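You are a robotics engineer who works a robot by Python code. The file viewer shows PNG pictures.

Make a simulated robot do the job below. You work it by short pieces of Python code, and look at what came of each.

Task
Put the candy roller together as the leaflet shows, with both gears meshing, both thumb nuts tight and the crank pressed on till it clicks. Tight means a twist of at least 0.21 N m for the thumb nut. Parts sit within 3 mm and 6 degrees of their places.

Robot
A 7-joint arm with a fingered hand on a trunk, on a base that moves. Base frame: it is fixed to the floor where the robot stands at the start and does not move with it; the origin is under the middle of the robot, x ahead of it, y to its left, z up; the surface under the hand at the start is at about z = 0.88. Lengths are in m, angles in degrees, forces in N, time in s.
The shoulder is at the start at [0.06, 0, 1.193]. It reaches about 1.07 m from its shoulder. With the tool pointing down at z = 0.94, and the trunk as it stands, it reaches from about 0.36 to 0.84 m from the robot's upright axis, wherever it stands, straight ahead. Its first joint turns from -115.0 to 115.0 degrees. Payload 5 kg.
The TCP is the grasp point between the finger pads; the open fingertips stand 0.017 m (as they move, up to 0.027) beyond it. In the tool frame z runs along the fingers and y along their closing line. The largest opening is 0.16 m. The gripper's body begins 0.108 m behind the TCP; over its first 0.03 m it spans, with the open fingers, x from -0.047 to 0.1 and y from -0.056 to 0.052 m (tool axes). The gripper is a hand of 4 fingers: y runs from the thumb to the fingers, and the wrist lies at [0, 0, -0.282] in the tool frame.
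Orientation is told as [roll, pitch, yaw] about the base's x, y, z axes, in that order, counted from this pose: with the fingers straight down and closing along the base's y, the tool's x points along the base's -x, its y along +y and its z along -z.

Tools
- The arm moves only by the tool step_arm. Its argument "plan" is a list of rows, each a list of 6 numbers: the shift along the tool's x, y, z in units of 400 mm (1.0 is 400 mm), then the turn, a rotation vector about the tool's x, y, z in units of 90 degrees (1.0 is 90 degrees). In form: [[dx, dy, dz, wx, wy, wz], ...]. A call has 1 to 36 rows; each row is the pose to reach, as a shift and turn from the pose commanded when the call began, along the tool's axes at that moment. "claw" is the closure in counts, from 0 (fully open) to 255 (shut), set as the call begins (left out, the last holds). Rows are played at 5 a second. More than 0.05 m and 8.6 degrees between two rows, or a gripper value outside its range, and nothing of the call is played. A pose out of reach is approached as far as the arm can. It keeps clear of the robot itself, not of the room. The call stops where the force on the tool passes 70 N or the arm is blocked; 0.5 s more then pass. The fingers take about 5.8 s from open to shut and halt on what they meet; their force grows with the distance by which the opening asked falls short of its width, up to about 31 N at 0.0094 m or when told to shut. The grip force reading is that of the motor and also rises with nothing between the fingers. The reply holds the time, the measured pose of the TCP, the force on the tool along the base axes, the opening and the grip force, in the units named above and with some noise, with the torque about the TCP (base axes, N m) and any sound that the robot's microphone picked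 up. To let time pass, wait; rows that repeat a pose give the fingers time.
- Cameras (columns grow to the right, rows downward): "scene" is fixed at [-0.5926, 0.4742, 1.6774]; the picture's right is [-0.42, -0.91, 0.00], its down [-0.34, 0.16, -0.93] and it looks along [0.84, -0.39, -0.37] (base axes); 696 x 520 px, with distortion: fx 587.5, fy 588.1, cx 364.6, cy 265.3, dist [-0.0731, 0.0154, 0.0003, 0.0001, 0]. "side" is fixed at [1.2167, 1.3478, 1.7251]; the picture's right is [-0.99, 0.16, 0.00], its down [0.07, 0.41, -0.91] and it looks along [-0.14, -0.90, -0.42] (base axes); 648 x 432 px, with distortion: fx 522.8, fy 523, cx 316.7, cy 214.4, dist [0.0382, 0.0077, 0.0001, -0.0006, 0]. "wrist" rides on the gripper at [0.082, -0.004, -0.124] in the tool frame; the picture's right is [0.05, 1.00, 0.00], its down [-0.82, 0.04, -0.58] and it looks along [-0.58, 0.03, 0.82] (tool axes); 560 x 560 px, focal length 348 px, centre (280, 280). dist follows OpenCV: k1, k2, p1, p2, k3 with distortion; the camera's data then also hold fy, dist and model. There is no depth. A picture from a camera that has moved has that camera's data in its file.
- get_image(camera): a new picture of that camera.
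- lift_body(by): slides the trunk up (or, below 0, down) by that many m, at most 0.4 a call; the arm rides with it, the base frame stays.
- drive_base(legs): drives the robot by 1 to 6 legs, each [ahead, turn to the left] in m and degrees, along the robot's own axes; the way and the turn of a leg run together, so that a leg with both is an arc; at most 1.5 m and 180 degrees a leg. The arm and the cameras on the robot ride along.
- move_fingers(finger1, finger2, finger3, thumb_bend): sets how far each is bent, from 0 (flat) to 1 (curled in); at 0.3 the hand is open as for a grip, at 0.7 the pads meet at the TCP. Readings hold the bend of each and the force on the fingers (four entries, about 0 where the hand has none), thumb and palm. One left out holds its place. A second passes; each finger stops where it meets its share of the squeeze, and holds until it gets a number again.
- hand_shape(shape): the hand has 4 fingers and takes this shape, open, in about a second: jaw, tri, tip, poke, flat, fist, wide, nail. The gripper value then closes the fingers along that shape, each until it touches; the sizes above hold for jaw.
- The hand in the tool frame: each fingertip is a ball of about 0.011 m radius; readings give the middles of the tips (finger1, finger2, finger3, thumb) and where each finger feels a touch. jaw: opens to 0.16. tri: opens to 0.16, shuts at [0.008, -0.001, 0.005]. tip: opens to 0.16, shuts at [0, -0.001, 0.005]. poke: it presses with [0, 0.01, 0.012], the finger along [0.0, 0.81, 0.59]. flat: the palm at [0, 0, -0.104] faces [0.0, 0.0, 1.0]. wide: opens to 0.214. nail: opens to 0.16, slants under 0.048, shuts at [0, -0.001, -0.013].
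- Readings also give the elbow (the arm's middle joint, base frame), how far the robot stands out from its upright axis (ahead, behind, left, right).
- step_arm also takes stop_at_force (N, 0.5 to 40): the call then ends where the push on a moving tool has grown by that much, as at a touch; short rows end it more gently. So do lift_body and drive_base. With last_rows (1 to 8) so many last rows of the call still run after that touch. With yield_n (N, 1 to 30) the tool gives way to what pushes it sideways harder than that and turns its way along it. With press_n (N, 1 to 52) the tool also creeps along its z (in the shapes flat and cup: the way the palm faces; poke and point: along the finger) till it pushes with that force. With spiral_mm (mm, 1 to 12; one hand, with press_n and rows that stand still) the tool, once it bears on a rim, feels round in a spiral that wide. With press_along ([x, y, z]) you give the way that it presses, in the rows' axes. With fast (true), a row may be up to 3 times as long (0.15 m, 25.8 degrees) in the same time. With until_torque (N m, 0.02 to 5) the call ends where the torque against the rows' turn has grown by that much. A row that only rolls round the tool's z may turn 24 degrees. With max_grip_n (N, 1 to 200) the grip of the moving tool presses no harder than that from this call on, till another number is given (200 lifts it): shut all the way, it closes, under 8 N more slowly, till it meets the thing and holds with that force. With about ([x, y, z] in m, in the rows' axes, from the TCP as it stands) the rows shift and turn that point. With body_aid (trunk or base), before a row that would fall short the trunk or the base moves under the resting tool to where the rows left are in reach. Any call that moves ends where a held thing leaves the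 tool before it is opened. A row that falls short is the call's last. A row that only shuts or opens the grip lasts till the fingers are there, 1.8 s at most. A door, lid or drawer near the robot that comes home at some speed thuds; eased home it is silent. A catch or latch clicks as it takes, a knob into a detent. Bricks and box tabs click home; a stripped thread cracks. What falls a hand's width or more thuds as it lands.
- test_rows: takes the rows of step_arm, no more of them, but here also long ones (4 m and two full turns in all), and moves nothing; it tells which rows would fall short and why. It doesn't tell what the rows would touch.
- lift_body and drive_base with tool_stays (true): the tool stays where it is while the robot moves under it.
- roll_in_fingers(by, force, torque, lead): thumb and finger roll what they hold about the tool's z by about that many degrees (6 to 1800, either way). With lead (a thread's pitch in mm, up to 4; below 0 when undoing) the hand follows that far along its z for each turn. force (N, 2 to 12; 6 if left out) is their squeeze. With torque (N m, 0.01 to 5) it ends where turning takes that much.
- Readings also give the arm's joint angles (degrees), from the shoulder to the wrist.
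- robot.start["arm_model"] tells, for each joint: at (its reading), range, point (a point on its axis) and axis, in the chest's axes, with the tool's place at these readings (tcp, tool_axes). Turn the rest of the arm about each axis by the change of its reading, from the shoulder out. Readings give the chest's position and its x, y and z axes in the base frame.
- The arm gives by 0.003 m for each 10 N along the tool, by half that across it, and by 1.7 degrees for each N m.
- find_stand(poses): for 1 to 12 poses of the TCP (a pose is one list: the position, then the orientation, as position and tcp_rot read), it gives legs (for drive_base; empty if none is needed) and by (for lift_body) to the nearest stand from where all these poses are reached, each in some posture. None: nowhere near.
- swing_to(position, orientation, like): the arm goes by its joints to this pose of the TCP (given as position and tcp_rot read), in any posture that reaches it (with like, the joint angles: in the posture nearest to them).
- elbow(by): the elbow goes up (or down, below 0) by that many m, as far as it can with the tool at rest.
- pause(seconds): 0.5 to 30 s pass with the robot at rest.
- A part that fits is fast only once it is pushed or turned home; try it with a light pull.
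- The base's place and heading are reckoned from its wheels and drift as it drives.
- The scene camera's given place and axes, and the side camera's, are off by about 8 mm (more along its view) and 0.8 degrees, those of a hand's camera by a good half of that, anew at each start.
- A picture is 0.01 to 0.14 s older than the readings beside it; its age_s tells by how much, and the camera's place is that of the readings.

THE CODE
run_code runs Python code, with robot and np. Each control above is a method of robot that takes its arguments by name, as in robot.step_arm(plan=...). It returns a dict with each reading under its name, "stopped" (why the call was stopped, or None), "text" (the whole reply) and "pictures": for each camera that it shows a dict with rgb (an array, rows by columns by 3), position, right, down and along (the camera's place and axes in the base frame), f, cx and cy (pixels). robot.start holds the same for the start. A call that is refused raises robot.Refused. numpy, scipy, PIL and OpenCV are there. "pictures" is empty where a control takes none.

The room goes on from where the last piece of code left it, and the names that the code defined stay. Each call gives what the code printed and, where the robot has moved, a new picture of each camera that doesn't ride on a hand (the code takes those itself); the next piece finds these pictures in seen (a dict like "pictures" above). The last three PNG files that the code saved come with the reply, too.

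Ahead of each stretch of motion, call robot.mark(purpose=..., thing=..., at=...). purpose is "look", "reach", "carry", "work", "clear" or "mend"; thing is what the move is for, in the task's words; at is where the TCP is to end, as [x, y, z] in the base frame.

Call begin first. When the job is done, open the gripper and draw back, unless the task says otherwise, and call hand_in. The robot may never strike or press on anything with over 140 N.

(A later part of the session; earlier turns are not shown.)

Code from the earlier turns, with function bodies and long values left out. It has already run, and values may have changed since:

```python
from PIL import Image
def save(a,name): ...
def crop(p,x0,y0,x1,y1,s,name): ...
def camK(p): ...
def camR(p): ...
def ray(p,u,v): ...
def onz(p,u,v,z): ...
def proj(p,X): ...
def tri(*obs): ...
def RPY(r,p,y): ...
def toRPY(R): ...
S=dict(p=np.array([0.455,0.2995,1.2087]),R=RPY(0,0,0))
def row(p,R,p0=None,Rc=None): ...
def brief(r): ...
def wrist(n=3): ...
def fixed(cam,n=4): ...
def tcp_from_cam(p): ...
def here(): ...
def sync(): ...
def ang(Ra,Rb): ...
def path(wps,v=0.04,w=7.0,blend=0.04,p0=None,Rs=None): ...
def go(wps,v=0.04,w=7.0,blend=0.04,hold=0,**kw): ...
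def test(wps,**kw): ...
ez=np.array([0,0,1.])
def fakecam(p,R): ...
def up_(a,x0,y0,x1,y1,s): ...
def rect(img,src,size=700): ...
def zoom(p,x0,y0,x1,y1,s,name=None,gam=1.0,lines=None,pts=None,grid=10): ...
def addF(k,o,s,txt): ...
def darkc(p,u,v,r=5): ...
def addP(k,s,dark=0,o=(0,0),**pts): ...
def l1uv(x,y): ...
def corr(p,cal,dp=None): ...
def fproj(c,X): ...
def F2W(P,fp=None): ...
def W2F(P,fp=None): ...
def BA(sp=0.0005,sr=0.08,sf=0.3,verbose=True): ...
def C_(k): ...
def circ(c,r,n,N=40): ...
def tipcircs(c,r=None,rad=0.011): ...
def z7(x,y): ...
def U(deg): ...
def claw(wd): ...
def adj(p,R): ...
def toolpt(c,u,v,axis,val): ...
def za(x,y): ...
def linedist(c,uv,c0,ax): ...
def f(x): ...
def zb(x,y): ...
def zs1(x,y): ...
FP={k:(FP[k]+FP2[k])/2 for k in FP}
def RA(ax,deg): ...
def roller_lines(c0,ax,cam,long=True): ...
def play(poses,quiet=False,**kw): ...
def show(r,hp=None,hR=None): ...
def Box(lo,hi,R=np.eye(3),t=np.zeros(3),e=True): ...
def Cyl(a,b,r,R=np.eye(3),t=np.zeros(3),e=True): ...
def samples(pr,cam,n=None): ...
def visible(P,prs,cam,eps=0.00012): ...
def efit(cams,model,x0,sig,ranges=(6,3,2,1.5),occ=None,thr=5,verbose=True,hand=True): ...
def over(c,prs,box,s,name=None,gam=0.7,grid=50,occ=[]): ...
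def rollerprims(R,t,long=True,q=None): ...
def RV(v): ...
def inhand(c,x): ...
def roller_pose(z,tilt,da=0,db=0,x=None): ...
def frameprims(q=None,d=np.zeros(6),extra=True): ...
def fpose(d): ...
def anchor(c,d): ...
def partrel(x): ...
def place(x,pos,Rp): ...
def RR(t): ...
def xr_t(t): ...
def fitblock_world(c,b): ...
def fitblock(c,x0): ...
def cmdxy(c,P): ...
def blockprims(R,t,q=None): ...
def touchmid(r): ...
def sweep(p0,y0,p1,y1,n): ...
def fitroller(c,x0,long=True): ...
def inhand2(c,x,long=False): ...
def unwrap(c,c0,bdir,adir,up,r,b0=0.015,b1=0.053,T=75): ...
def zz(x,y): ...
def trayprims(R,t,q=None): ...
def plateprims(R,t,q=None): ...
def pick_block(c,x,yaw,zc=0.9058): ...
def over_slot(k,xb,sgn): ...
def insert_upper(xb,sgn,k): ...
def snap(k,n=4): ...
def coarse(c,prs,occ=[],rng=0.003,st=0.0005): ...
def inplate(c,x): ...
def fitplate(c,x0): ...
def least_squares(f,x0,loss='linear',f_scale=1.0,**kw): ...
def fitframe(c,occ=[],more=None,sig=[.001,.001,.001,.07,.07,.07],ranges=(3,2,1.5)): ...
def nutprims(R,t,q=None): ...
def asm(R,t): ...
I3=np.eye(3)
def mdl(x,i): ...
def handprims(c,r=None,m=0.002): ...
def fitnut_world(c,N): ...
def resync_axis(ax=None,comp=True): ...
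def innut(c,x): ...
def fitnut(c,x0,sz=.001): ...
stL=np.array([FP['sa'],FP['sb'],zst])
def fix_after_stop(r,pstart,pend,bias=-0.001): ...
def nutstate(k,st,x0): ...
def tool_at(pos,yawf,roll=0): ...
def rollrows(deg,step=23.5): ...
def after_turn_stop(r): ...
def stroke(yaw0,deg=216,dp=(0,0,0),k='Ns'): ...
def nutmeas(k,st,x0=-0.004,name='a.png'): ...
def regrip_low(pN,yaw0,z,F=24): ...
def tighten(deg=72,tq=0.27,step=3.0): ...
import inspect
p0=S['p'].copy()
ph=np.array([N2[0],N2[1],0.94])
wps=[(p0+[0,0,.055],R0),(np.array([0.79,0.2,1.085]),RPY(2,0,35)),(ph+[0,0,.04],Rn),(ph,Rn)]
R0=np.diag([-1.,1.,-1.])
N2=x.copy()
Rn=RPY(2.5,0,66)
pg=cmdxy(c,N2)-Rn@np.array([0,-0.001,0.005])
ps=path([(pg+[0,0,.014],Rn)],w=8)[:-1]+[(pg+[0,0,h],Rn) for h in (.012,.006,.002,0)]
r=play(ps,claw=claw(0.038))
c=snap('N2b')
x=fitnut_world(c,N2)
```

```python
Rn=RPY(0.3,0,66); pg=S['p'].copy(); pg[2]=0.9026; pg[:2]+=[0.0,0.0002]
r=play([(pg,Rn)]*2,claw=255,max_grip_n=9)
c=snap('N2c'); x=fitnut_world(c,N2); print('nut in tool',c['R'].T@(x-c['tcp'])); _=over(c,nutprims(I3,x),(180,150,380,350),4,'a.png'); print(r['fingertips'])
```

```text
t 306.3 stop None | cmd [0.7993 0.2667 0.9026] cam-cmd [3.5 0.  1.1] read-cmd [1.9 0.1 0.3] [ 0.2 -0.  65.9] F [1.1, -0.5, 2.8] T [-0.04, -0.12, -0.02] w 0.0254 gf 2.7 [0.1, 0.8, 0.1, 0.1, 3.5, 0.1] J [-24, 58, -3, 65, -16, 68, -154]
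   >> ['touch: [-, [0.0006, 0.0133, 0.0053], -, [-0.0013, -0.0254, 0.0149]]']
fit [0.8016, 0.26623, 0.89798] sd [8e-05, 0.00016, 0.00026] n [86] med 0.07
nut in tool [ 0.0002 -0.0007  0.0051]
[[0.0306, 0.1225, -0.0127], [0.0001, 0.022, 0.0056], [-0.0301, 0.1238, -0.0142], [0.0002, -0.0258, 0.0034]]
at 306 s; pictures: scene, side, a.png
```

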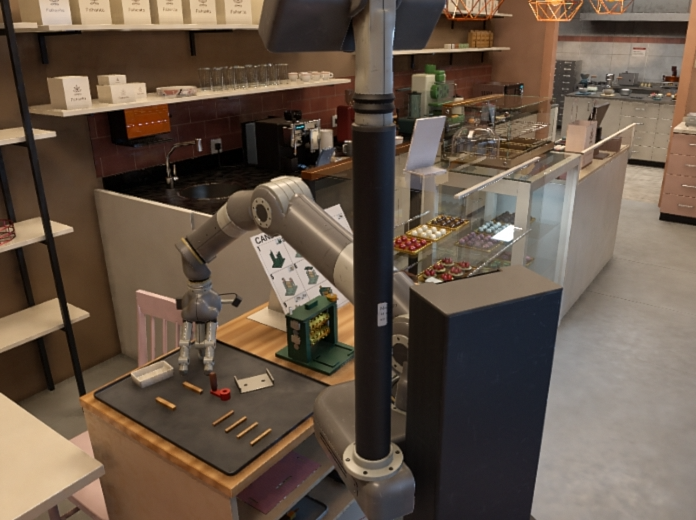

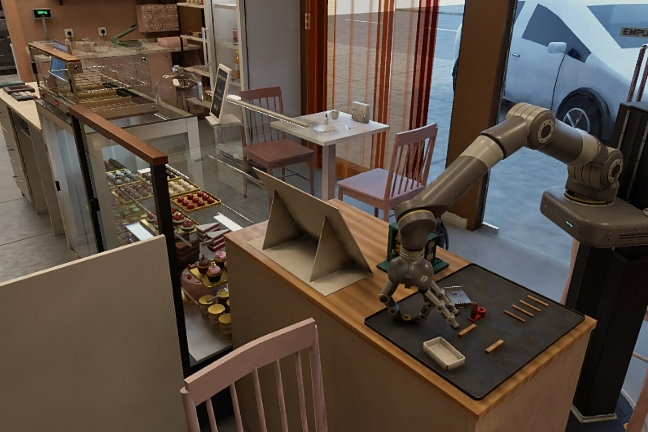

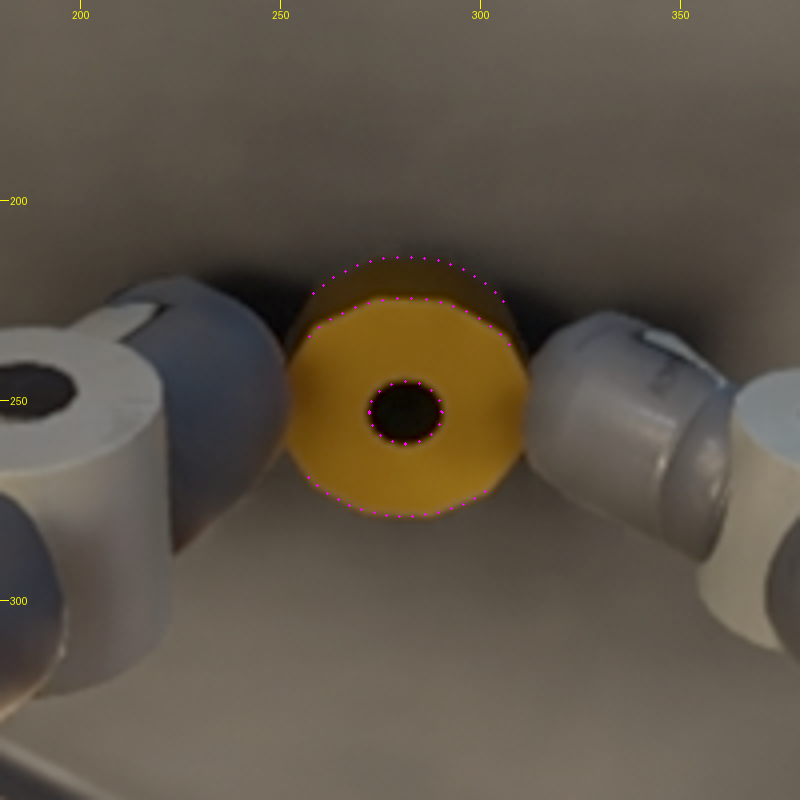

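```python
r=play([(pg+[0,0,.0004],Rn)]*2,claw=255,max_grip_n=9)
if r['finger_force']>6:
    tgt=F2W(stL)+[0,0,.02]
    robot.mark(purpose='carry',thing='second thumb nut',at=tgt.tolist())
    r=play([(pg+[0,0,h],Rn) for h in (.003,.008,.016)])
c=snap('N2d'); xn=fitnut(c,[0,-.001,.005,0,0,0]); _=over(c,nutprims(*innut(c,xn)),(180,150,380,350),4,'a.png'); print(r['fingertips'])
```

```text
t 307.2 stop None | cmd [0.7993 0.2667 0.903 ] cam-cmd [ 0.9  0.1 -0.6] read-cmd [ 0.1 -1.   0.3] [ 0.2  0.1 65.9] F [1.1, -0.2, 0.0] T [-0.02, -0.05, -0.01] w 0.0242 gf 8.9 [0.0, 6.8, 0.0, 0.0, 8.3, 0.0] J [-24, 58, -3, 65, -16, 68, -154]
   >> ['touch: [-, [0.001, 0.0126, 0.0064], -, [-0.0007, -0.0179, 0.0061]]']
t 308.3 stop None | cmd [0.7993 0.2667 0.9186] cam-cmd [ 1.   1.2 -0.9] read-cmd [ 0.3 -0.2  0.1] [ 0.5  0.2 65.8] F [0.2, 0.4, -1.1] T [-0.02, 0.0, -0.01] w 0.0242 gf 9.1 [0.0, 6.9, 0.0, 0.1, 7.0, 0.1] J [-24, 57, -2, 65, -16, 69, -154]
   >> ['touch: [-, [0.0006, 0.0116, 0.006], -, [-0.0009, -0.0144, 0.004]]']
fit [0.00029, -0.00095, 0.00499, -0.32028, 0.15194, 0.0] sd [0.00035, 7e-05, 0.0006, 1.14116, 0.67365, 0.01] n [80] med 0.07
[[0.0296, 0.0948, 0.004], [-0.0006, 0.0201, 0.0056], [-0.0303, 0.0986, 0.0025], [0.0004, -0.0244, 0.0041]]
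at 308 s; pictures: scene, side, a.png
```

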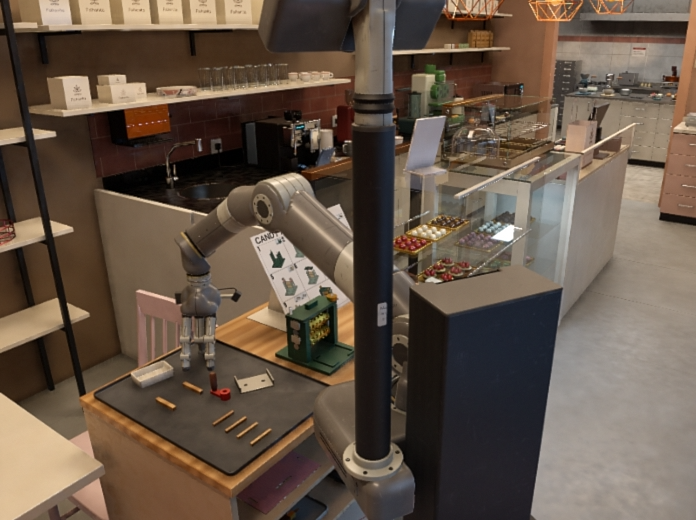

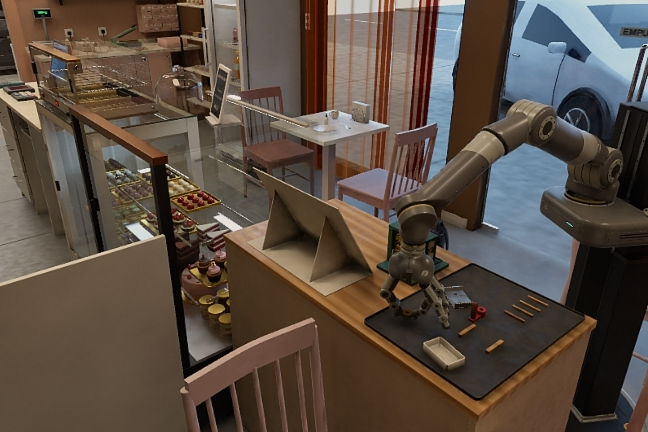

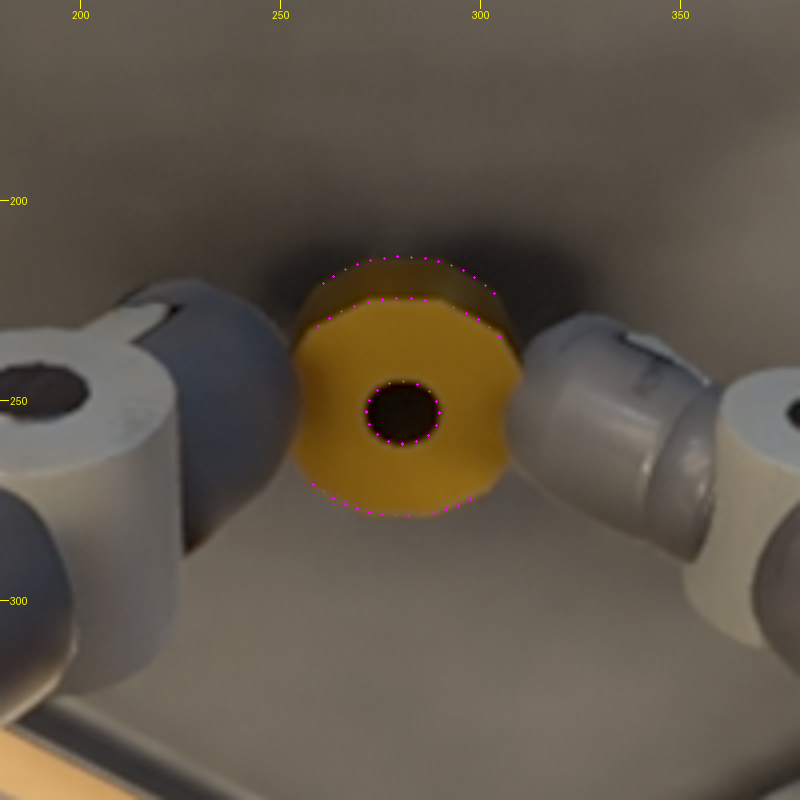

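```python
Rn=RPY(0,0,62); pt=F2W(stL)-Rn@np.array([xn[0],xn[1],0]); pt[2]=1.062
wps=[(S['p']+[0,0,.03],S['R']),(np.array([0.745,0.17,1.07]),Rn),(pt+[0.005,0.012,.012],Rn),(pt,Rn)]
print(test(wps,v=0.03))
r=go(wps,v=0.03,blend=0.025)
c=snap('N2e',6); xn=fitnut(c,xn); d=fitframe(c,nutprims(*innut(c,xn)),more=asm); anchor(c,d); print(partrel(xn)[0],stL,toRPY(partrel(xn)[1]))
_=over(c,frameprims(FP,d)+asm(*fpose(d))+nutprims(*innut(c,xn)),(60,0,500,440),2.2,'a.png')
```

```text
every row is in reach
fingertips at the last pose, as now bent (base frame): [[0.593, 0.086, 1.058], [0.674, 0.077, 1.056], [0.618, 0.141, 1.059], [0.712, 0.056, 1.058]]
t 311.3 stop None | cmd [0.6909 0.0669 1.062 ] cam-cmd [-0.2  0.7  1.3] read-cmd [0.5 0.3 0.7] [-0.   0.1 61.7] F [0.3, -0.1, -0.7] T [0.0, 0.02, 0.0] w 0.0242 gf 9.1 [0.0, 6.8, 0.0, 0.0, 6.8, 0.0] J [-12, 24, -5, 100, -15, 66, -164]
   >> ['touch: [-, [0.001, 0.0123, 0.0052], -, [-0.0018, -0.0142, 0.0043]]']
fit [-0.00013, -0.00096, 0.00579, 0.10421, 0.31538, 0.0] sd [0.0004, 9e-05, 0.00068, 1.19532, 0.72817, 0.01] n [71] med 0.13
fit [0.00048, 5e-05, 0.00016, -0.17395, -0.0289, 0.10229] sd [5e-05, 4e-05, 0.00011, 0.03668, 0.03251, 0.04028] n [460] med 0.19
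[0.0213 0.0605 1.0569] [0.0211 0.06   1.0368] [-0.0125  0.2622 29.8824]
at 311 s; pictures: scene, side, a.png
```

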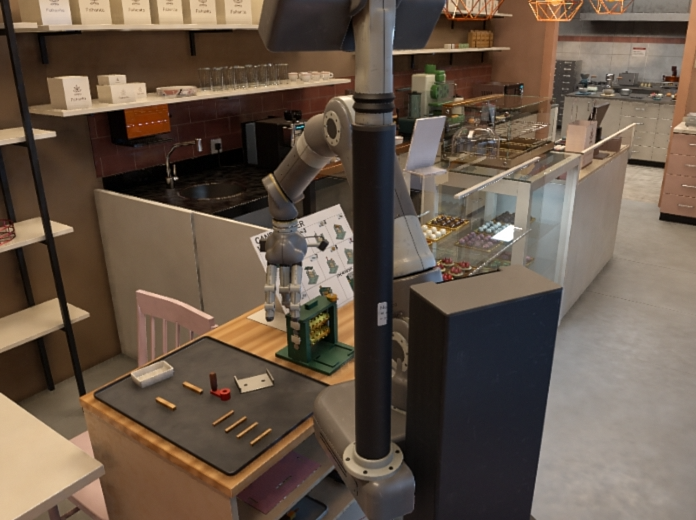

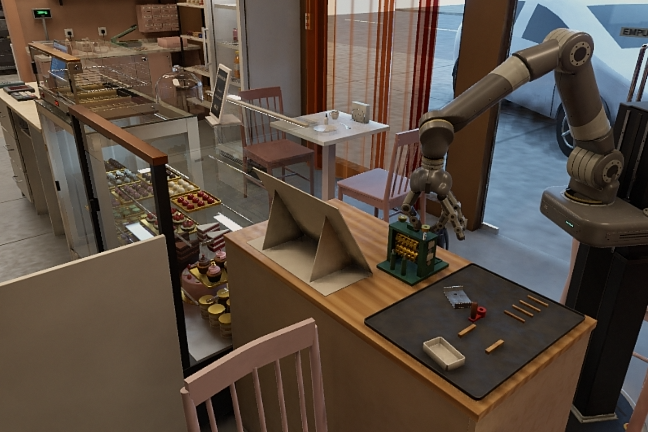

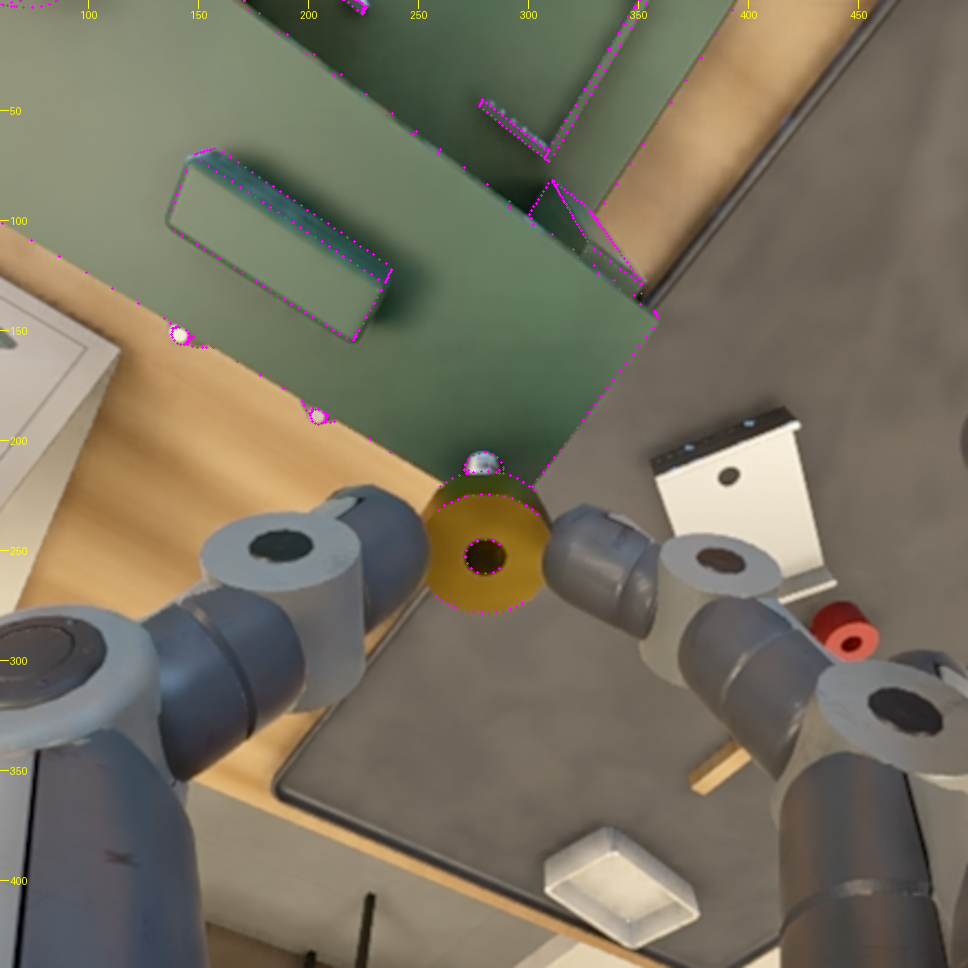

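```python
xu=np.array([0.0001,-0.00096,0.0054,0,0,0]); Rp=RPY(0,0,30.2)
ps=[place(xu,stL+[0,0,h],Rp) for h in (0.017,0.0135,0.010,0.006,0.003,0.0005)]
r=play(ps,stop_at_force=3); fix_after_stop(r,ps[0][0],ps[-1][0])
c,y=nutmeas('N2f',stL,x0=0.0005)
```

```text
t 313.3 stop stopped in row 6: the force on the tool changed by as much as was asked; the commanded pose now lies on the row's line, as far along as the tool got | cmd [0.691  0.0665 1.042 ] cam-cmd [ 1.7 -0.6  0.4] read-cmd [0.4 1.  0. ] [-0.1  0.2 61.7] F [-0.2, -0.6, -3.4] T [-0.02, 0.03, -0.01] w 0.0238 gf 9.2 [0.0, 6.6, 0.0, 0.0, 6.6, 0.0] J [-11, 26, -5, 101, -14, 63, -164]
   >> ['touch: [-, [0.0005, 0.0119, 0.0064], -, [-0.0015, -0.0137, 0.0047]]']
fit [0.0013, -0.00016, 0.00043, -0.21095, 0.00334, 0.10903] sd [4e-05, 5e-05, 0.00016, 0.03858, 0.0337, 0.04836] n [356] med 0.15
nut top [0.0208 0.0599 1.0364] stud stands out -0.5 nut in tool [ 0.0003 -0.0011  0.0056]
at 313 s; pictures: scene, side, a.png
```

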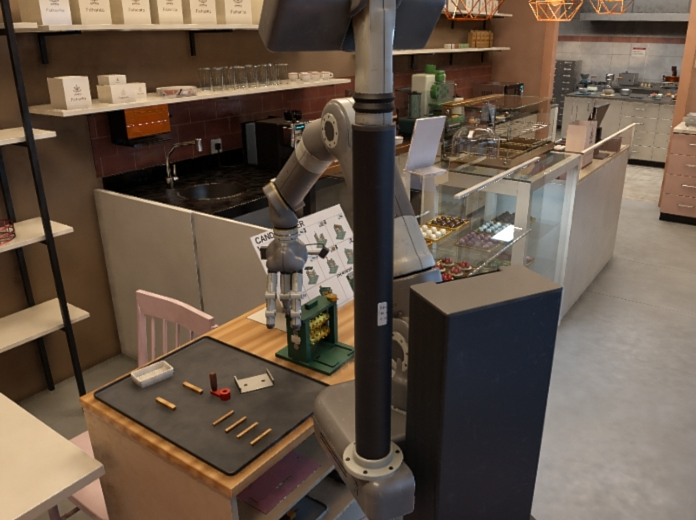

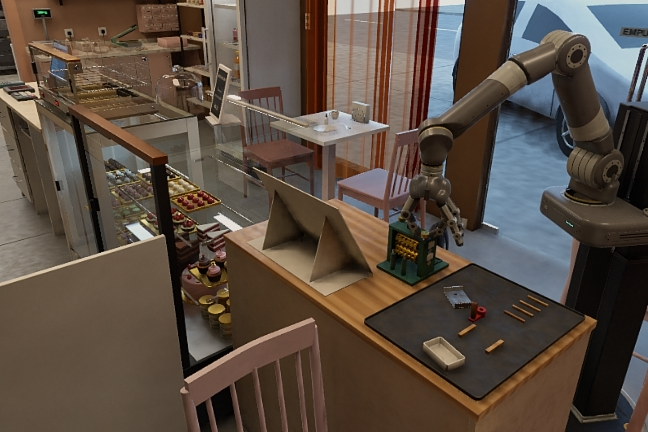

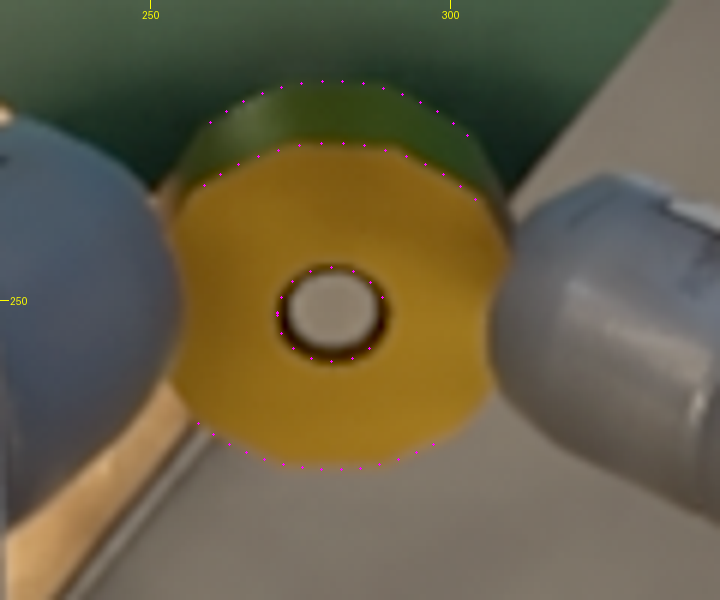

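```python
pN=S['p'].copy()
robot.mark(purpose='work',thing='left thumb nut',at=[pN[0],pN[1],1.036])
S0=(S['p'].copy(),S['R'].copy()); p1=S['p']+[0,0,-.0012]; R1=RPY(0,0,62)
a_=np.cumsum([.6]+[1]*7+[.6]); a_=a_/a_[-1]*184
r=play([(p1,R1)]+[(p1,R1@RA(ez,t)) for t in a_],until_torque=0.12); after_turn_stop(r)
c,y=nutmeas('N2g',stL,x0=-0.0003)
```

```text
t 315.7 stop None | cmd [0.691  0.0665 1.041 ] cam-cmd [2.1 0.5 0.9] read-cmd [0.4 1.4 0.8] [   0.2   -0.1 -122.5] F [0.6, -1.8, -0.5] T [-0.04, -0.03, -0.02] w 0.0237 gf 9.0 [0.0, 7.9, 0.1, 0.0, 5.7, 0.1] J [-43, 33, -47, 101, 10, 68, -1]
   >> ['touch: [-, [-0.0004, 0.0129, 0.0062], -, [0.0001, -0.0133, 0.004]]']
fit [9e-05, 0.00047, -0.002, -0.06924, 0.0527, 0.17058] sd [5e-05, 9e-05, 0.00015, 0.04591, 0.03788, 0.03646] n [745] med 0.16
nut top [0.0213 0.0603 1.039 ] stud stands out -0.26 nut in tool [-0.0003 -0.0001  0.0047]
at 316 s; pictures: scene, side, a.png
```

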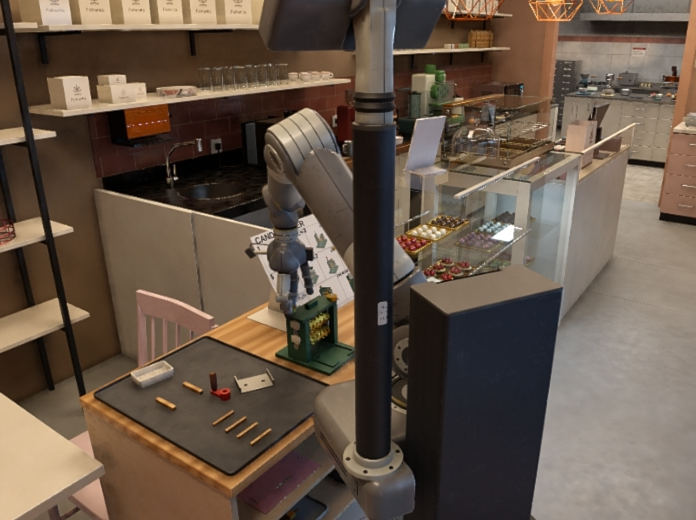

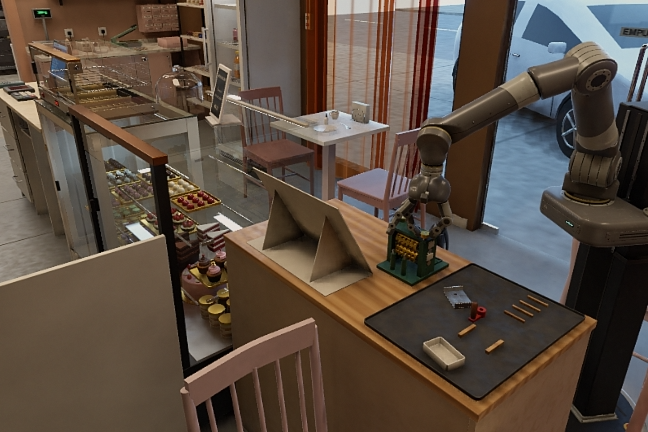

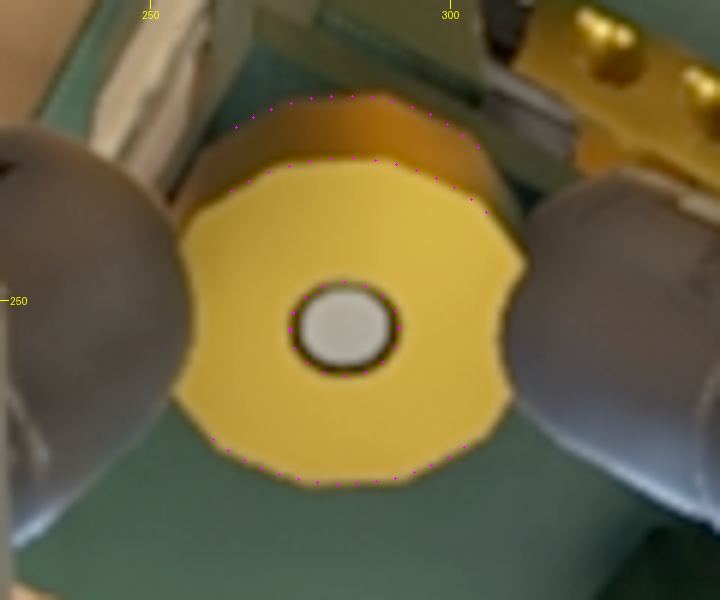

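```python
ims=[]
S['R']=RPY(0,0,toRPY(S['R'])[2])
for i in range(3):
    r,im=stroke(64,188,dp=np.array([0,-0.0004,1.0386-S['p'][2]]) if i==0 else np.zeros(3),k='Ms%d'%i); ims.append(im)
    if r['stopped']: break
Image.fromarray(np.hstack(ims)).save('b.png')
c,y=nutmeas('N2h',stL,x0=-0.002)
```

```text
t 318.8 stop None | cmd [0.691  0.0661 1.0386] cam-cmd [1.4 2.  0.5] read-cmd [1.1 0.5 0.1] [-0.   0.1 64. ] F [-0.2, 0.4, -0.3] T [0.02, 0.0, 0.02] w 0.034 gf 0.1 [0.1, 0.1, 0.0, 0.0, 0.0, 0.0] J [-9, 26, -3, 101, -15, 62, -165]
  grip [0.0, 5.8, 0.1, 0.1, 6.8, 0.0] 0.0229 [None, [0.0014, 0.0122, 0.0056], None, [-0.0009, -0.0141, 0.004]]
t 322.3 stop None | cmd [0.691  0.0661 1.0386] cam-cmd [1.1 2.1 1.6] read-cmd [0.4 0.9 0.4] [   0.1   -0.1 -124.5] F [0.5, -2.0, 0.0] T [-0.01, -0.01, 0.01] w 0.0215 gf 7.5 [0.0, 7.3, 0.1, 0.0, 4.8, 0.0] J [-43, 34, -47, 101, 10, 68, 1]
   >> ['touch: [-, [0.0003, 0.0142, 0.0064], -, [0.0005, -0.0117, 0.0044]]']
t 325.6 stop None | cmd [0.691  0.0661 1.0386] cam-cmd [0.5 1.5 1.3] read-cmd [0.2 1.3 0.2] [-0.2  0.2 63.7] F [-0.1, -0.2, 1.0] T [0.01, 0.01, 0.01] w 0.036 gf 0.0 [0.0, 0.0, 0.1, 0.1, 0.1, 0.1] J [-10, 26, -4, 101, -15, 62, -165]
  grip [0.0, 5.7, 0.0, 0.0, 6.6, 0.0] 0.0239 [None, [0.0009, 0.0131, 0.0053], None, [-0.0021, -0.0138, 0.0043]]
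t 329.4 stop None | cmd [0.691  0.0661 1.0386] cam-cmd [ 1.   1.8 -1. ] read-cmd [ 0.3  1.  -0.4] [  -0.1   -0.  -124.7] F [0.0, -1.0, -0.5] T [-0.02, 0.0, 0.03] w 0.0229 gf 8.1 [0.1, 6.6, 0.1, 0.1, 5.7, 0.1] J [-43, 34, -47, 101, 10, 68, 1]
   >> ['touch: [-, [-0.0001, 0.0141, 0.006], -, [-0.0003, -0.0117, 0.0043]]']
t 332.7 stop None | cmd [0.691  0.0661 1.0386] cam-cmd [2.  1.7 0.5] read-cmd [ 0.5  0.7 -0.5] [ 0.1  0.2 63.9] F [-1.3, 0.4, 0.4] T [0.03, 0.01, -0.01] w 0.0347 gf 0.1 [0.0, 0.0, 0.0, 0.0, 0.0, 0.0] J [-10, 26, -4, 101, -15, 62, -165]
  grip [0.0, 6.4, 0.1, 0.1, 6.9, 0.1] 0.0223 [None, [0.0017, 0.0115, 0.006], None, [-0.0003, -0.0145, 0.0038]]
t 336.2 stop None | cmd [0.691  0.0661 1.0386] cam-cmd [0.8 1.1 0.6] read-cmd [ 2.   1.3 -0.3] [  -0.    -0.1 -124.7] F [1.4, -2.3, 0.2] T [-0.03, 0.0, 0.01] w 0.022 gf 8.1 [0.0, 7.8, 0.1, 0.1, 4.8, 0.0] J [-42, 33, -46, 101, 9, 68, 2]
   >> ['touch: [-, [0.0001, 0.0135, 0.0054], -, [0.0001, -0.0127, 0.0043]]']
fit [0.00044, -1e-05, -0.00186, -0.00955, 0.03666, 0.08642] sd [5e-05, 8e-05, 0.00015, 0.04438, 0.03792, 0.03589] n [756] med 0.17
nut top [0.0213 0.0604 1.0368] stud stands out 1.26 nut in tool [-0.0003  0.0002  0.0037]
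at 336 s; pictures: scene, side, b.png, a.png
```

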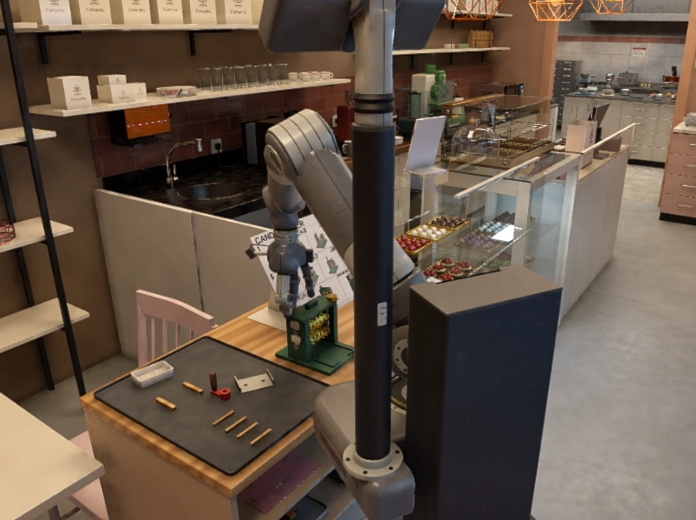

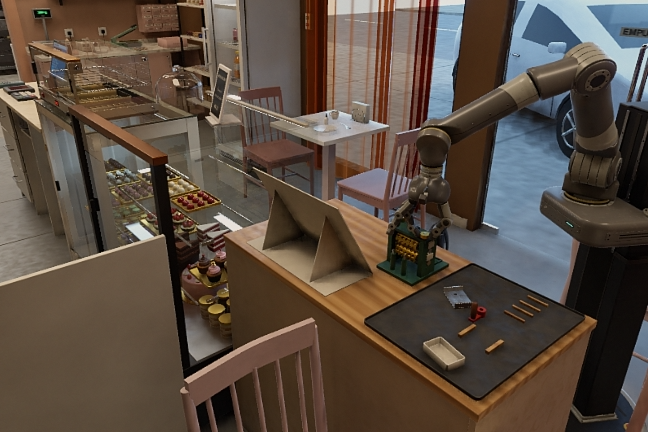

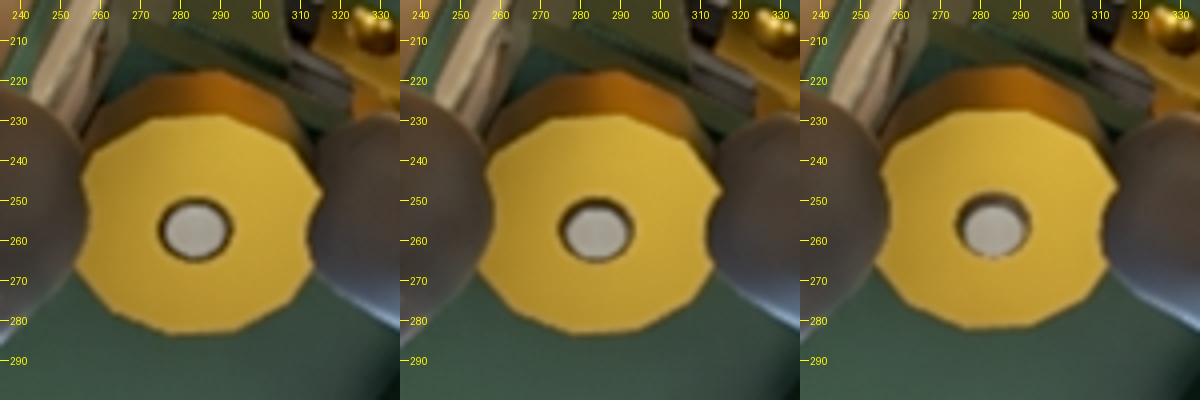

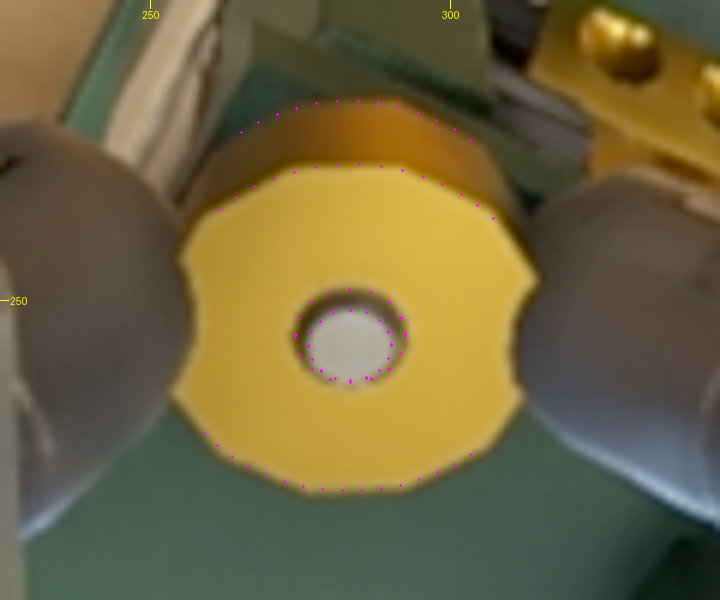

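```python
ims=[]
for i in range(3):
    r,im=stroke(64,188,dp=np.array([0,0,1.0376-S['p'][2]]) if i==0 else np.zeros(3),k='Ms%d'%(i+3)); ims.append(im)
    c,y=nutmeas('N2i',stL,x0=-0.0018-0.0006*i)
    if r['stopped']: break
Image.fromarray(np.hstack(ims)).save('b.png')
```

```text
t 339.3 stop None | cmd [0.691  0.0661 1.0376] cam-cmd [0.9 1.1 0.9] read-cmd [1.1 0.7 0.6] [-0.   0.2 64. ] F [0.1, -0.7, 0.0] T [0.02, -0.01, -0.01] w 0.0362 gf 0.1 [0.0, 0.0, 0.0, 0.0, 0.1, 0.0] J [-10, 26, -3, 101, -15, 62, -165]
  grip [0.0, 5.9, 0.0, 0.0, 6.4, 0.1] 0.0244 [None, [0.0013, 0.0136, 0.0052], None, [-0.0013, -0.0141, 0.0041]]
t 343.1 stop None | cmd [0.691  0.0661 1.0376] cam-cmd [ 1.6  0.2 -0.1] read-cmd [ 1.9 -0.   1.3] [  -0.2   -0.1 -124.8] F [1.3, -2.1, 0.6] T [-0.04, -0.02, 0.03] w 0.0227 gf 7.8 [0.0, 7.2, 0.1, 0.0, 4.6, 0.1] J [-42, 34, -46, 101, 10, 68, 2]
   >> ['touch: [-, [-0.0005, 0.0131, 0.0067], -, [0.0009, -0.0135, 0.0029]]']
fit [0.00047, -0.00096, -0.00181, -0.01218, 0.03478, 0.16145] sd [5e-05, 8e-05, 0.00015, 0.04423, 0.0373, 0.03576] n [746] med 0.17
nut top [0.0214 0.0604 1.0366] stud stands out 1.92 nut in tool [-0.0006  0.0002  0.0033]
t 346.4 stop None | cmd [0.691  0.0661 1.0376] cam-cmd [ 2.2  0.9 -0.2] read-cmd [ 1.4 -0.3  1.2] [ 0.   0.1 63.8] F [-0.4, 0.3, -0.2] T [-0.03, -0.01, -0.01] w 0.0342 gf 0.0 [0.0, 0.1, 0.0, 0.1, 0.0, 0.0] J [-9, 26, -2, 101, -16, 62, -165]
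  grip [0.0, 5.4, 0.0, 0.1, 7.6, 0.0] 0.0225 [None, [0.0021, 0.0132, 0.006], None, [0.0005, -0.0174, 0.0085]]
t 349.9 stop None | cmd [0.691  0.0661 1.0376] cam-cmd [0.1 0.8 0.2] read-cmd [ 1.7 -0.3  1. ] [  -0.3   -0.2 -124.7] F [-0.9, -2.2, -0.2] T [-0.07, -0.02, 0.01] w 0.0221 gf 7.9 [0.0, 6.6, 0.0, 0.1, 5.5, 0.0] J [-42, 33, -45, 101, 9, 68, 2]
   >> ['touch: [-, [0.0, 0.0129, 0.0061], -, [0.0, -0.0129, 0.0042]]']
fit [-0.00021, -0.00053, -0.00148, -0.05806, 0.01377, -0.05914] sd [5e-05, 8e-05, 0.00016, 0.04324, 0.03764, 0.03494] n [753] med 0.18
nut top [0.0215 0.0602 1.0357] stud stands out 2.72 nut in tool [-0.0001  0.0002  0.0038]
t 353.2 stop None | cmd [0.691  0.0661 1.0376] cam-cmd [ 0.9  1.7 -0.3] read-cmd [-0.9  2.7  0.3] [ 0.2 -0.1 64.1] F [-0.6, -0.1, 0.3] T [0.0, -0.02, 0.0] w 0.035 gf 0.0 [0.0, 0.0, 0.0, 0.0, 0.0, 0.0] J [-9, 26, -3, 101, -15, 62, -165]
  grip [0.0, 6.1, 0.0, 0.1, 7.3, 0.0] 0.0232 [None, [0.0013, 0.0119, 0.0061], None, [-0.0014, -0.0157, 0.006]]
t 356.7 stop None | cmd [0.691  0.0661 1.0376] cam-cmd [1.8 2.5 0.2] read-cmd [1.  0.6 0.3] [  -0.2   -0.2 -124.8] F [0.4, -2.3, -0.5] T [-0.01, -0.01, 0.03] w 0.0223 gf 7.6 [0.0, 7.7, 0.0, 0.0, 5.1, 0.1] J [-42, 33, -46, 101, 9, 68, 2]
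   >> ['touch: [-, [-0.0001, 0.0124, 0.0056], -, [0.0001, -0.0121, 0.0046]]']
fit [0.00035, 0.00044, -0.00174, -0.02758, 0.06239, 0.06831] sd [5e-05, 8e-05, 0.00015, 0.04277, 0.03713, 0.03543] n [765] med 0.17
nut top [0.0214 0.0604 1.0352] stud stands out 3.26 nut in tool [-0.      0.0001  0.0043]
at 357 s; pictures: scene, side, a.png, b.png
```

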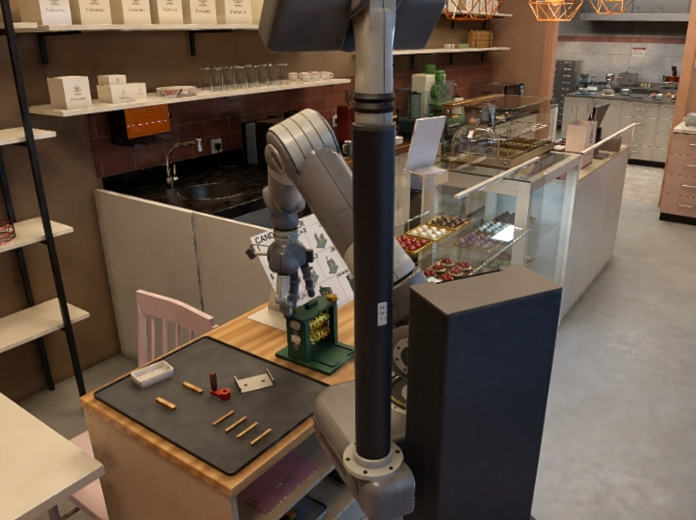

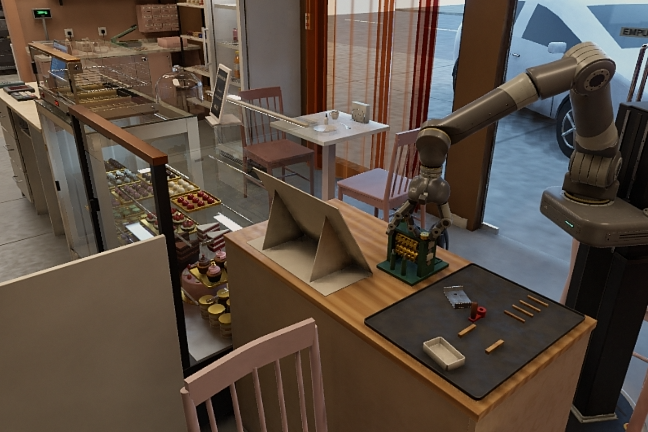

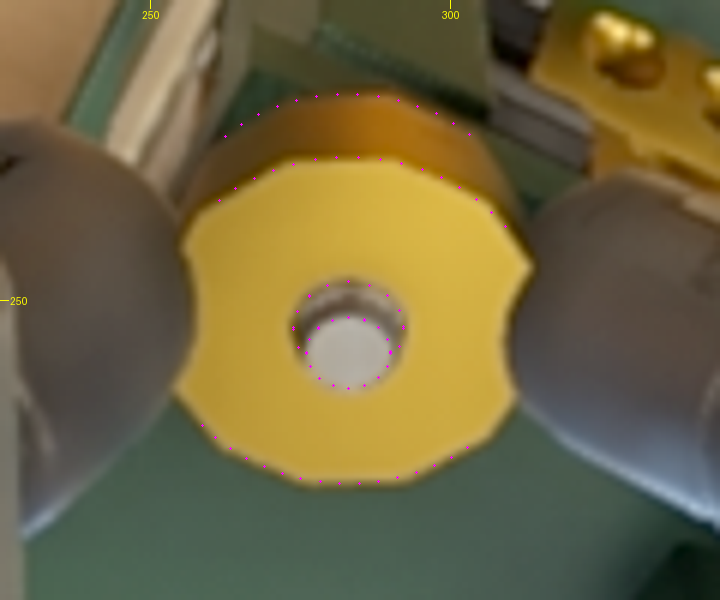

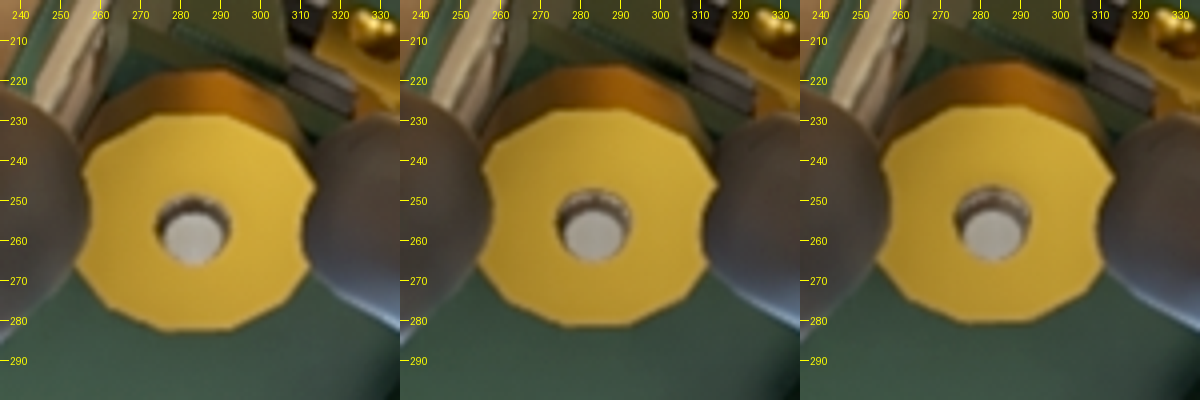

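```python
def firmstroke(yaw0=64,deg=188,F=22,tq=0.14,step=11):
    back=(yaw0-toRPY(S['R'])[2])%360
    r=play([(S['p'].copy(),S['R'])]+rollrows(-back),claw=claw(0.035))
    r=play([(S['p'].copy(),S['R'])]*2,claw=255,max_grip_n=F)
    p_=S['p'].copy()
    r=play(rollrows(deg,step),until_torque=tq); after_turn_stop(r); return r
pN=S['p'].copy()
r=firmstroke()
c,y=nutmeas('N2j',stL,x0=-0.0035)
```

```text
t 360.0 stop None | cmd [0.691  0.0661 1.0376] cam-cmd [2.2 2.7 0.9] read-cmd [ 0.8  2.  -0.1] [-0.   0.1 64. ] F [0.0, 0.3, 0.6] T [-0.02, 0.02, -0.04] w 0.0347 gf 0.0 [0.1, 0.0, 0.1, 0.0, 0.0, 0.0] J [-10, 26, -3, 101, -15, 62, -165]
t 362.1 stop None | cmd [0.691  0.0661 1.0376] cam-cmd [ 1.5  1.1 -0. ] read-cmd [ 0.6  1.2 -0.5] [ 0.2  0.2 63.4] F [-0.9, -0.4, -0.7] T [0.02, 0.05, -0.03] w 0.0226 gf 21.8 [0.0, 19.2, 0.0, 0.0, 18.6, 0.0] J [-10, 26, -3, 101, -15, 62, -164]
   >> ['mean force: [-0.24, 0.26, 0.09]', 'touch: [-, [0.0007, 0.0127, 0.006], -, [-0.0011, -0.0134, 0.0032]]']
t 366.1 stop None | cmd [0.691  0.0661 1.0376] cam-cmd [ 1.  -0.2  0.4] read-cmd [ 2.2  0.2 -0.4] [   0.1   -0.  -124.8] F [0.0, -4.0, 0.5] T [-0.02, -0.03, 0.01] w 0.0218 gf 22.2 [0.0, 20.4, 0.0, 0.0, 17.3, 0.0] J [-42, 33, -45, 101, 9, 67, 2]
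   >> ['touch: [-, [0.0008, 0.0126, 0.006], -, [-0.0012, -0.0129, 0.0039]]']
fit [0.00049, 0.0004, -0.0017, -0.05964, 0.02021, 0.12909] sd [5e-05, 8e-05, 0.00017, 0.0445, 0.03834, 0.03586] n [746] med 0.18
nut top [0.0214 0.0603 1.0345] stud stands out 3.92 nut in tool [ 0.0007 -0.0004  0.0048]
at 366 s; pictures: scene, side, a.png
```

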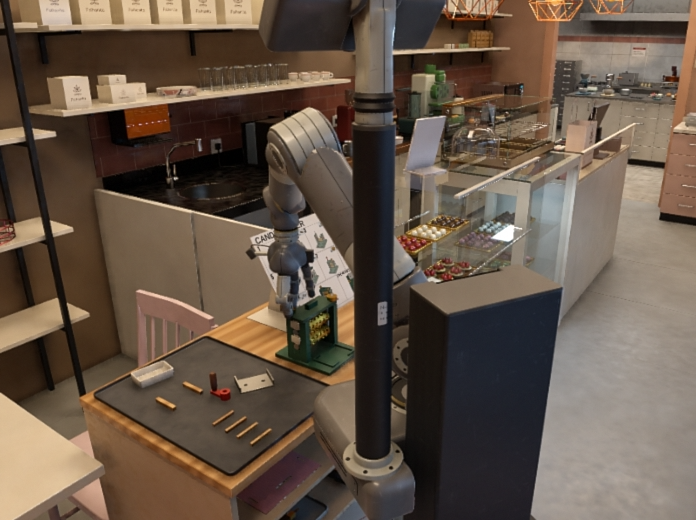

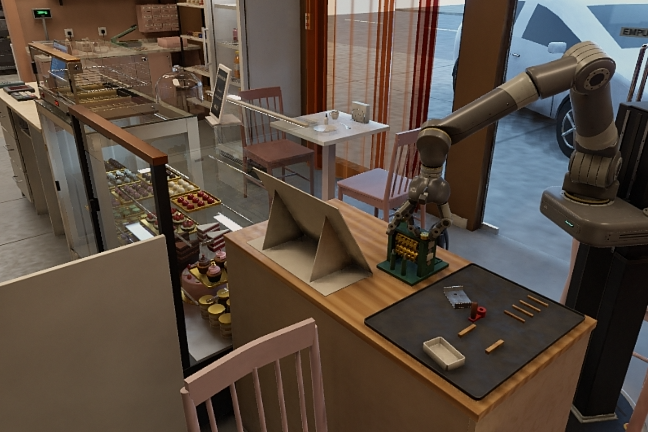

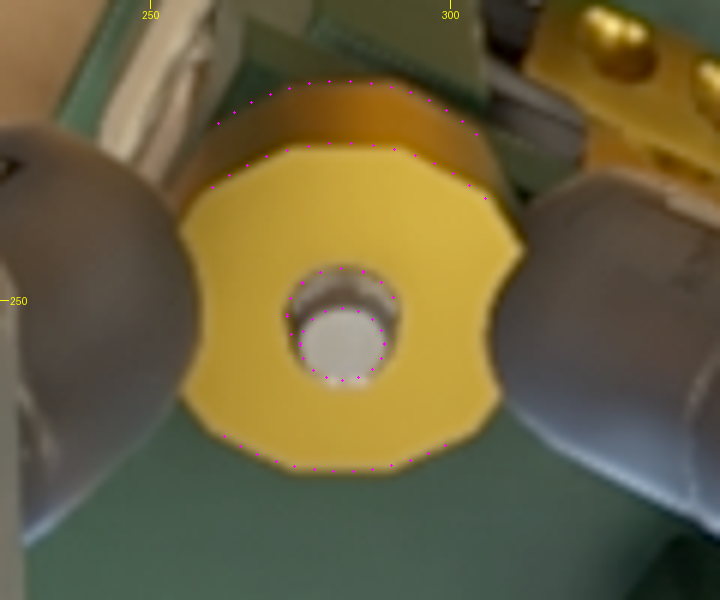

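```python
r=firmstroke(64,188,F=24,tq=0.18,step=7)
c,y=nutmeas('N2k',stL,x0=-0.004)
```

```text
t 369.6 stop None | cmd [0.691  0.0661 1.0376] cam-cmd [2.1 1.3 2.2] read-cmd [0.4 1.1 0.1] [ 0.2  0.2 63.9] F [0.3, -0.6, 0.2] T [-0.01, 0.0, 0.02] w 0.0362 gf 0.0 [0.0, 0.0, 0.0, 0.1, 0.1, 0.0] J [-8, 26, -1, 101, -16, 63, -164]
t 371.3 stop None | cmd [0.691  0.0661 1.0376] cam-cmd [1.  1.1 0.5] read-cmd [ 0.5  0.9 -0.2] [ 0.2  0.3 63.6] F [0.3, -0.8, -0.2] T [-0.02, -0.05, 0.01] w 0.0234 gf 23.5 [0.0, 20.6, 0.0, 0.0, 21.1, 0.1] J [-8, 26, -1, 101, -16, 63, -164]
   >> ['mean force: [0.31, -0.01, 0.01]', 'touch: [-, [0.0005, 0.0127, 0.0058], -, [-0.0023, -0.0138, 0.0044]]']
t 374.6 stop stopped in row 12: the torque grew by the amount asked; the commanded pose is now the measured one | cmd [0.6922 0.0673 1.0405] cam-cmd [-0.5 -0.1  1.5] read-cmd [ 0.5  0.1 -1.5] [ -0.6   0.  -10.5] F [-1.0, -1.3, 0.9] T [-0.08, -0.01, 0.18] w 0.0228 gf 24.2 [0.0, 20.2, 0.0, 0.1, 21.2, 0.0] J [-21, 27, -17, 101, -8, 63, -96]
   >> ['touch: [-, [-0.0005, 0.0117, 0.0051], -, [0.0001, -0.0141, 0.0066]]']
fit [0.00108, -0.0002, -0.00024, 0.04447, 0.00932, 0.05099] sd [6e-05, 4e-05, 0.00016, 0.02734, 0.03331, 0.0275] n [901] med 0.19
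nut top [0.0206 0.0609 1.0335] stud stands out 4.06 nut in tool [ 0.0002 -0.0009  0.0072]
at 375 s; pictures: scene, side, a.png
```

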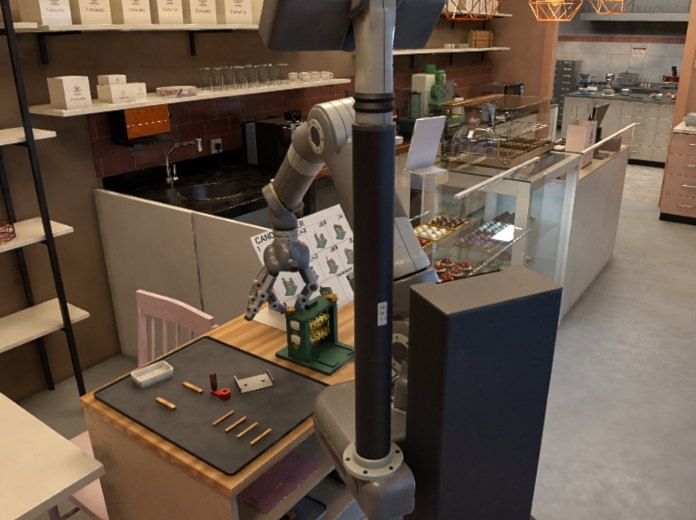

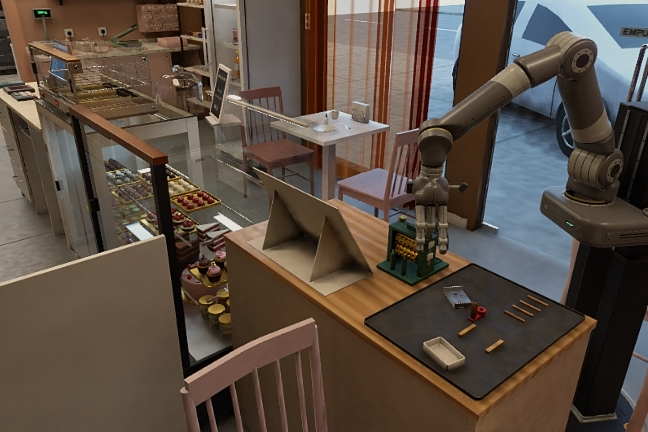

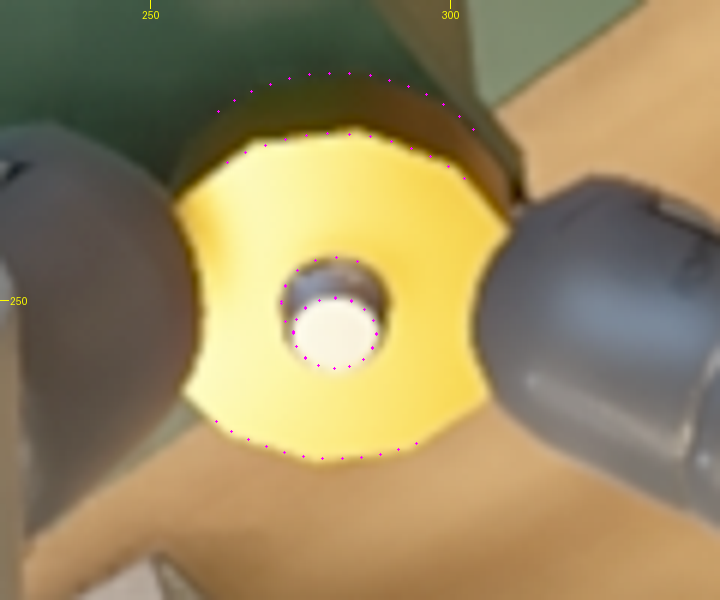

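```python
c=C_('N2k'); ctr=onz(c,280.7,251,1.0333); angs=[]
for uv in [(284.7,221.2),(266.7,223.3),(277.5,277)]:
    v_=onz(c,*uv,1.0333)-ctr; angs.append(np.degrees(np.arctan2(v_[1],v_[0]))%30); print(uv,angs[-1],np.linalg.norm(v_))
va=np.degrees(np.angle(np.exp(1j*np.radians(angs)*12).mean()))/12
yaw0=(va+15)%30-120; yaw0+=30 if yaw0<-104 else 0; print('vertex',va,'yaw0',yaw0)
```

```text
(284.7, 221.2) 16.452391275435815 0.014615694223216999
(266.7, 223.3) 16.600439424963668 0.014745413673303842
(277.5, 277) 16.9950340869951 0.014202918337319494
vertex -13.317421656516727 yaw0 -88.31742165651673
at 375 s; pictures: none, as the robot has not moved
```

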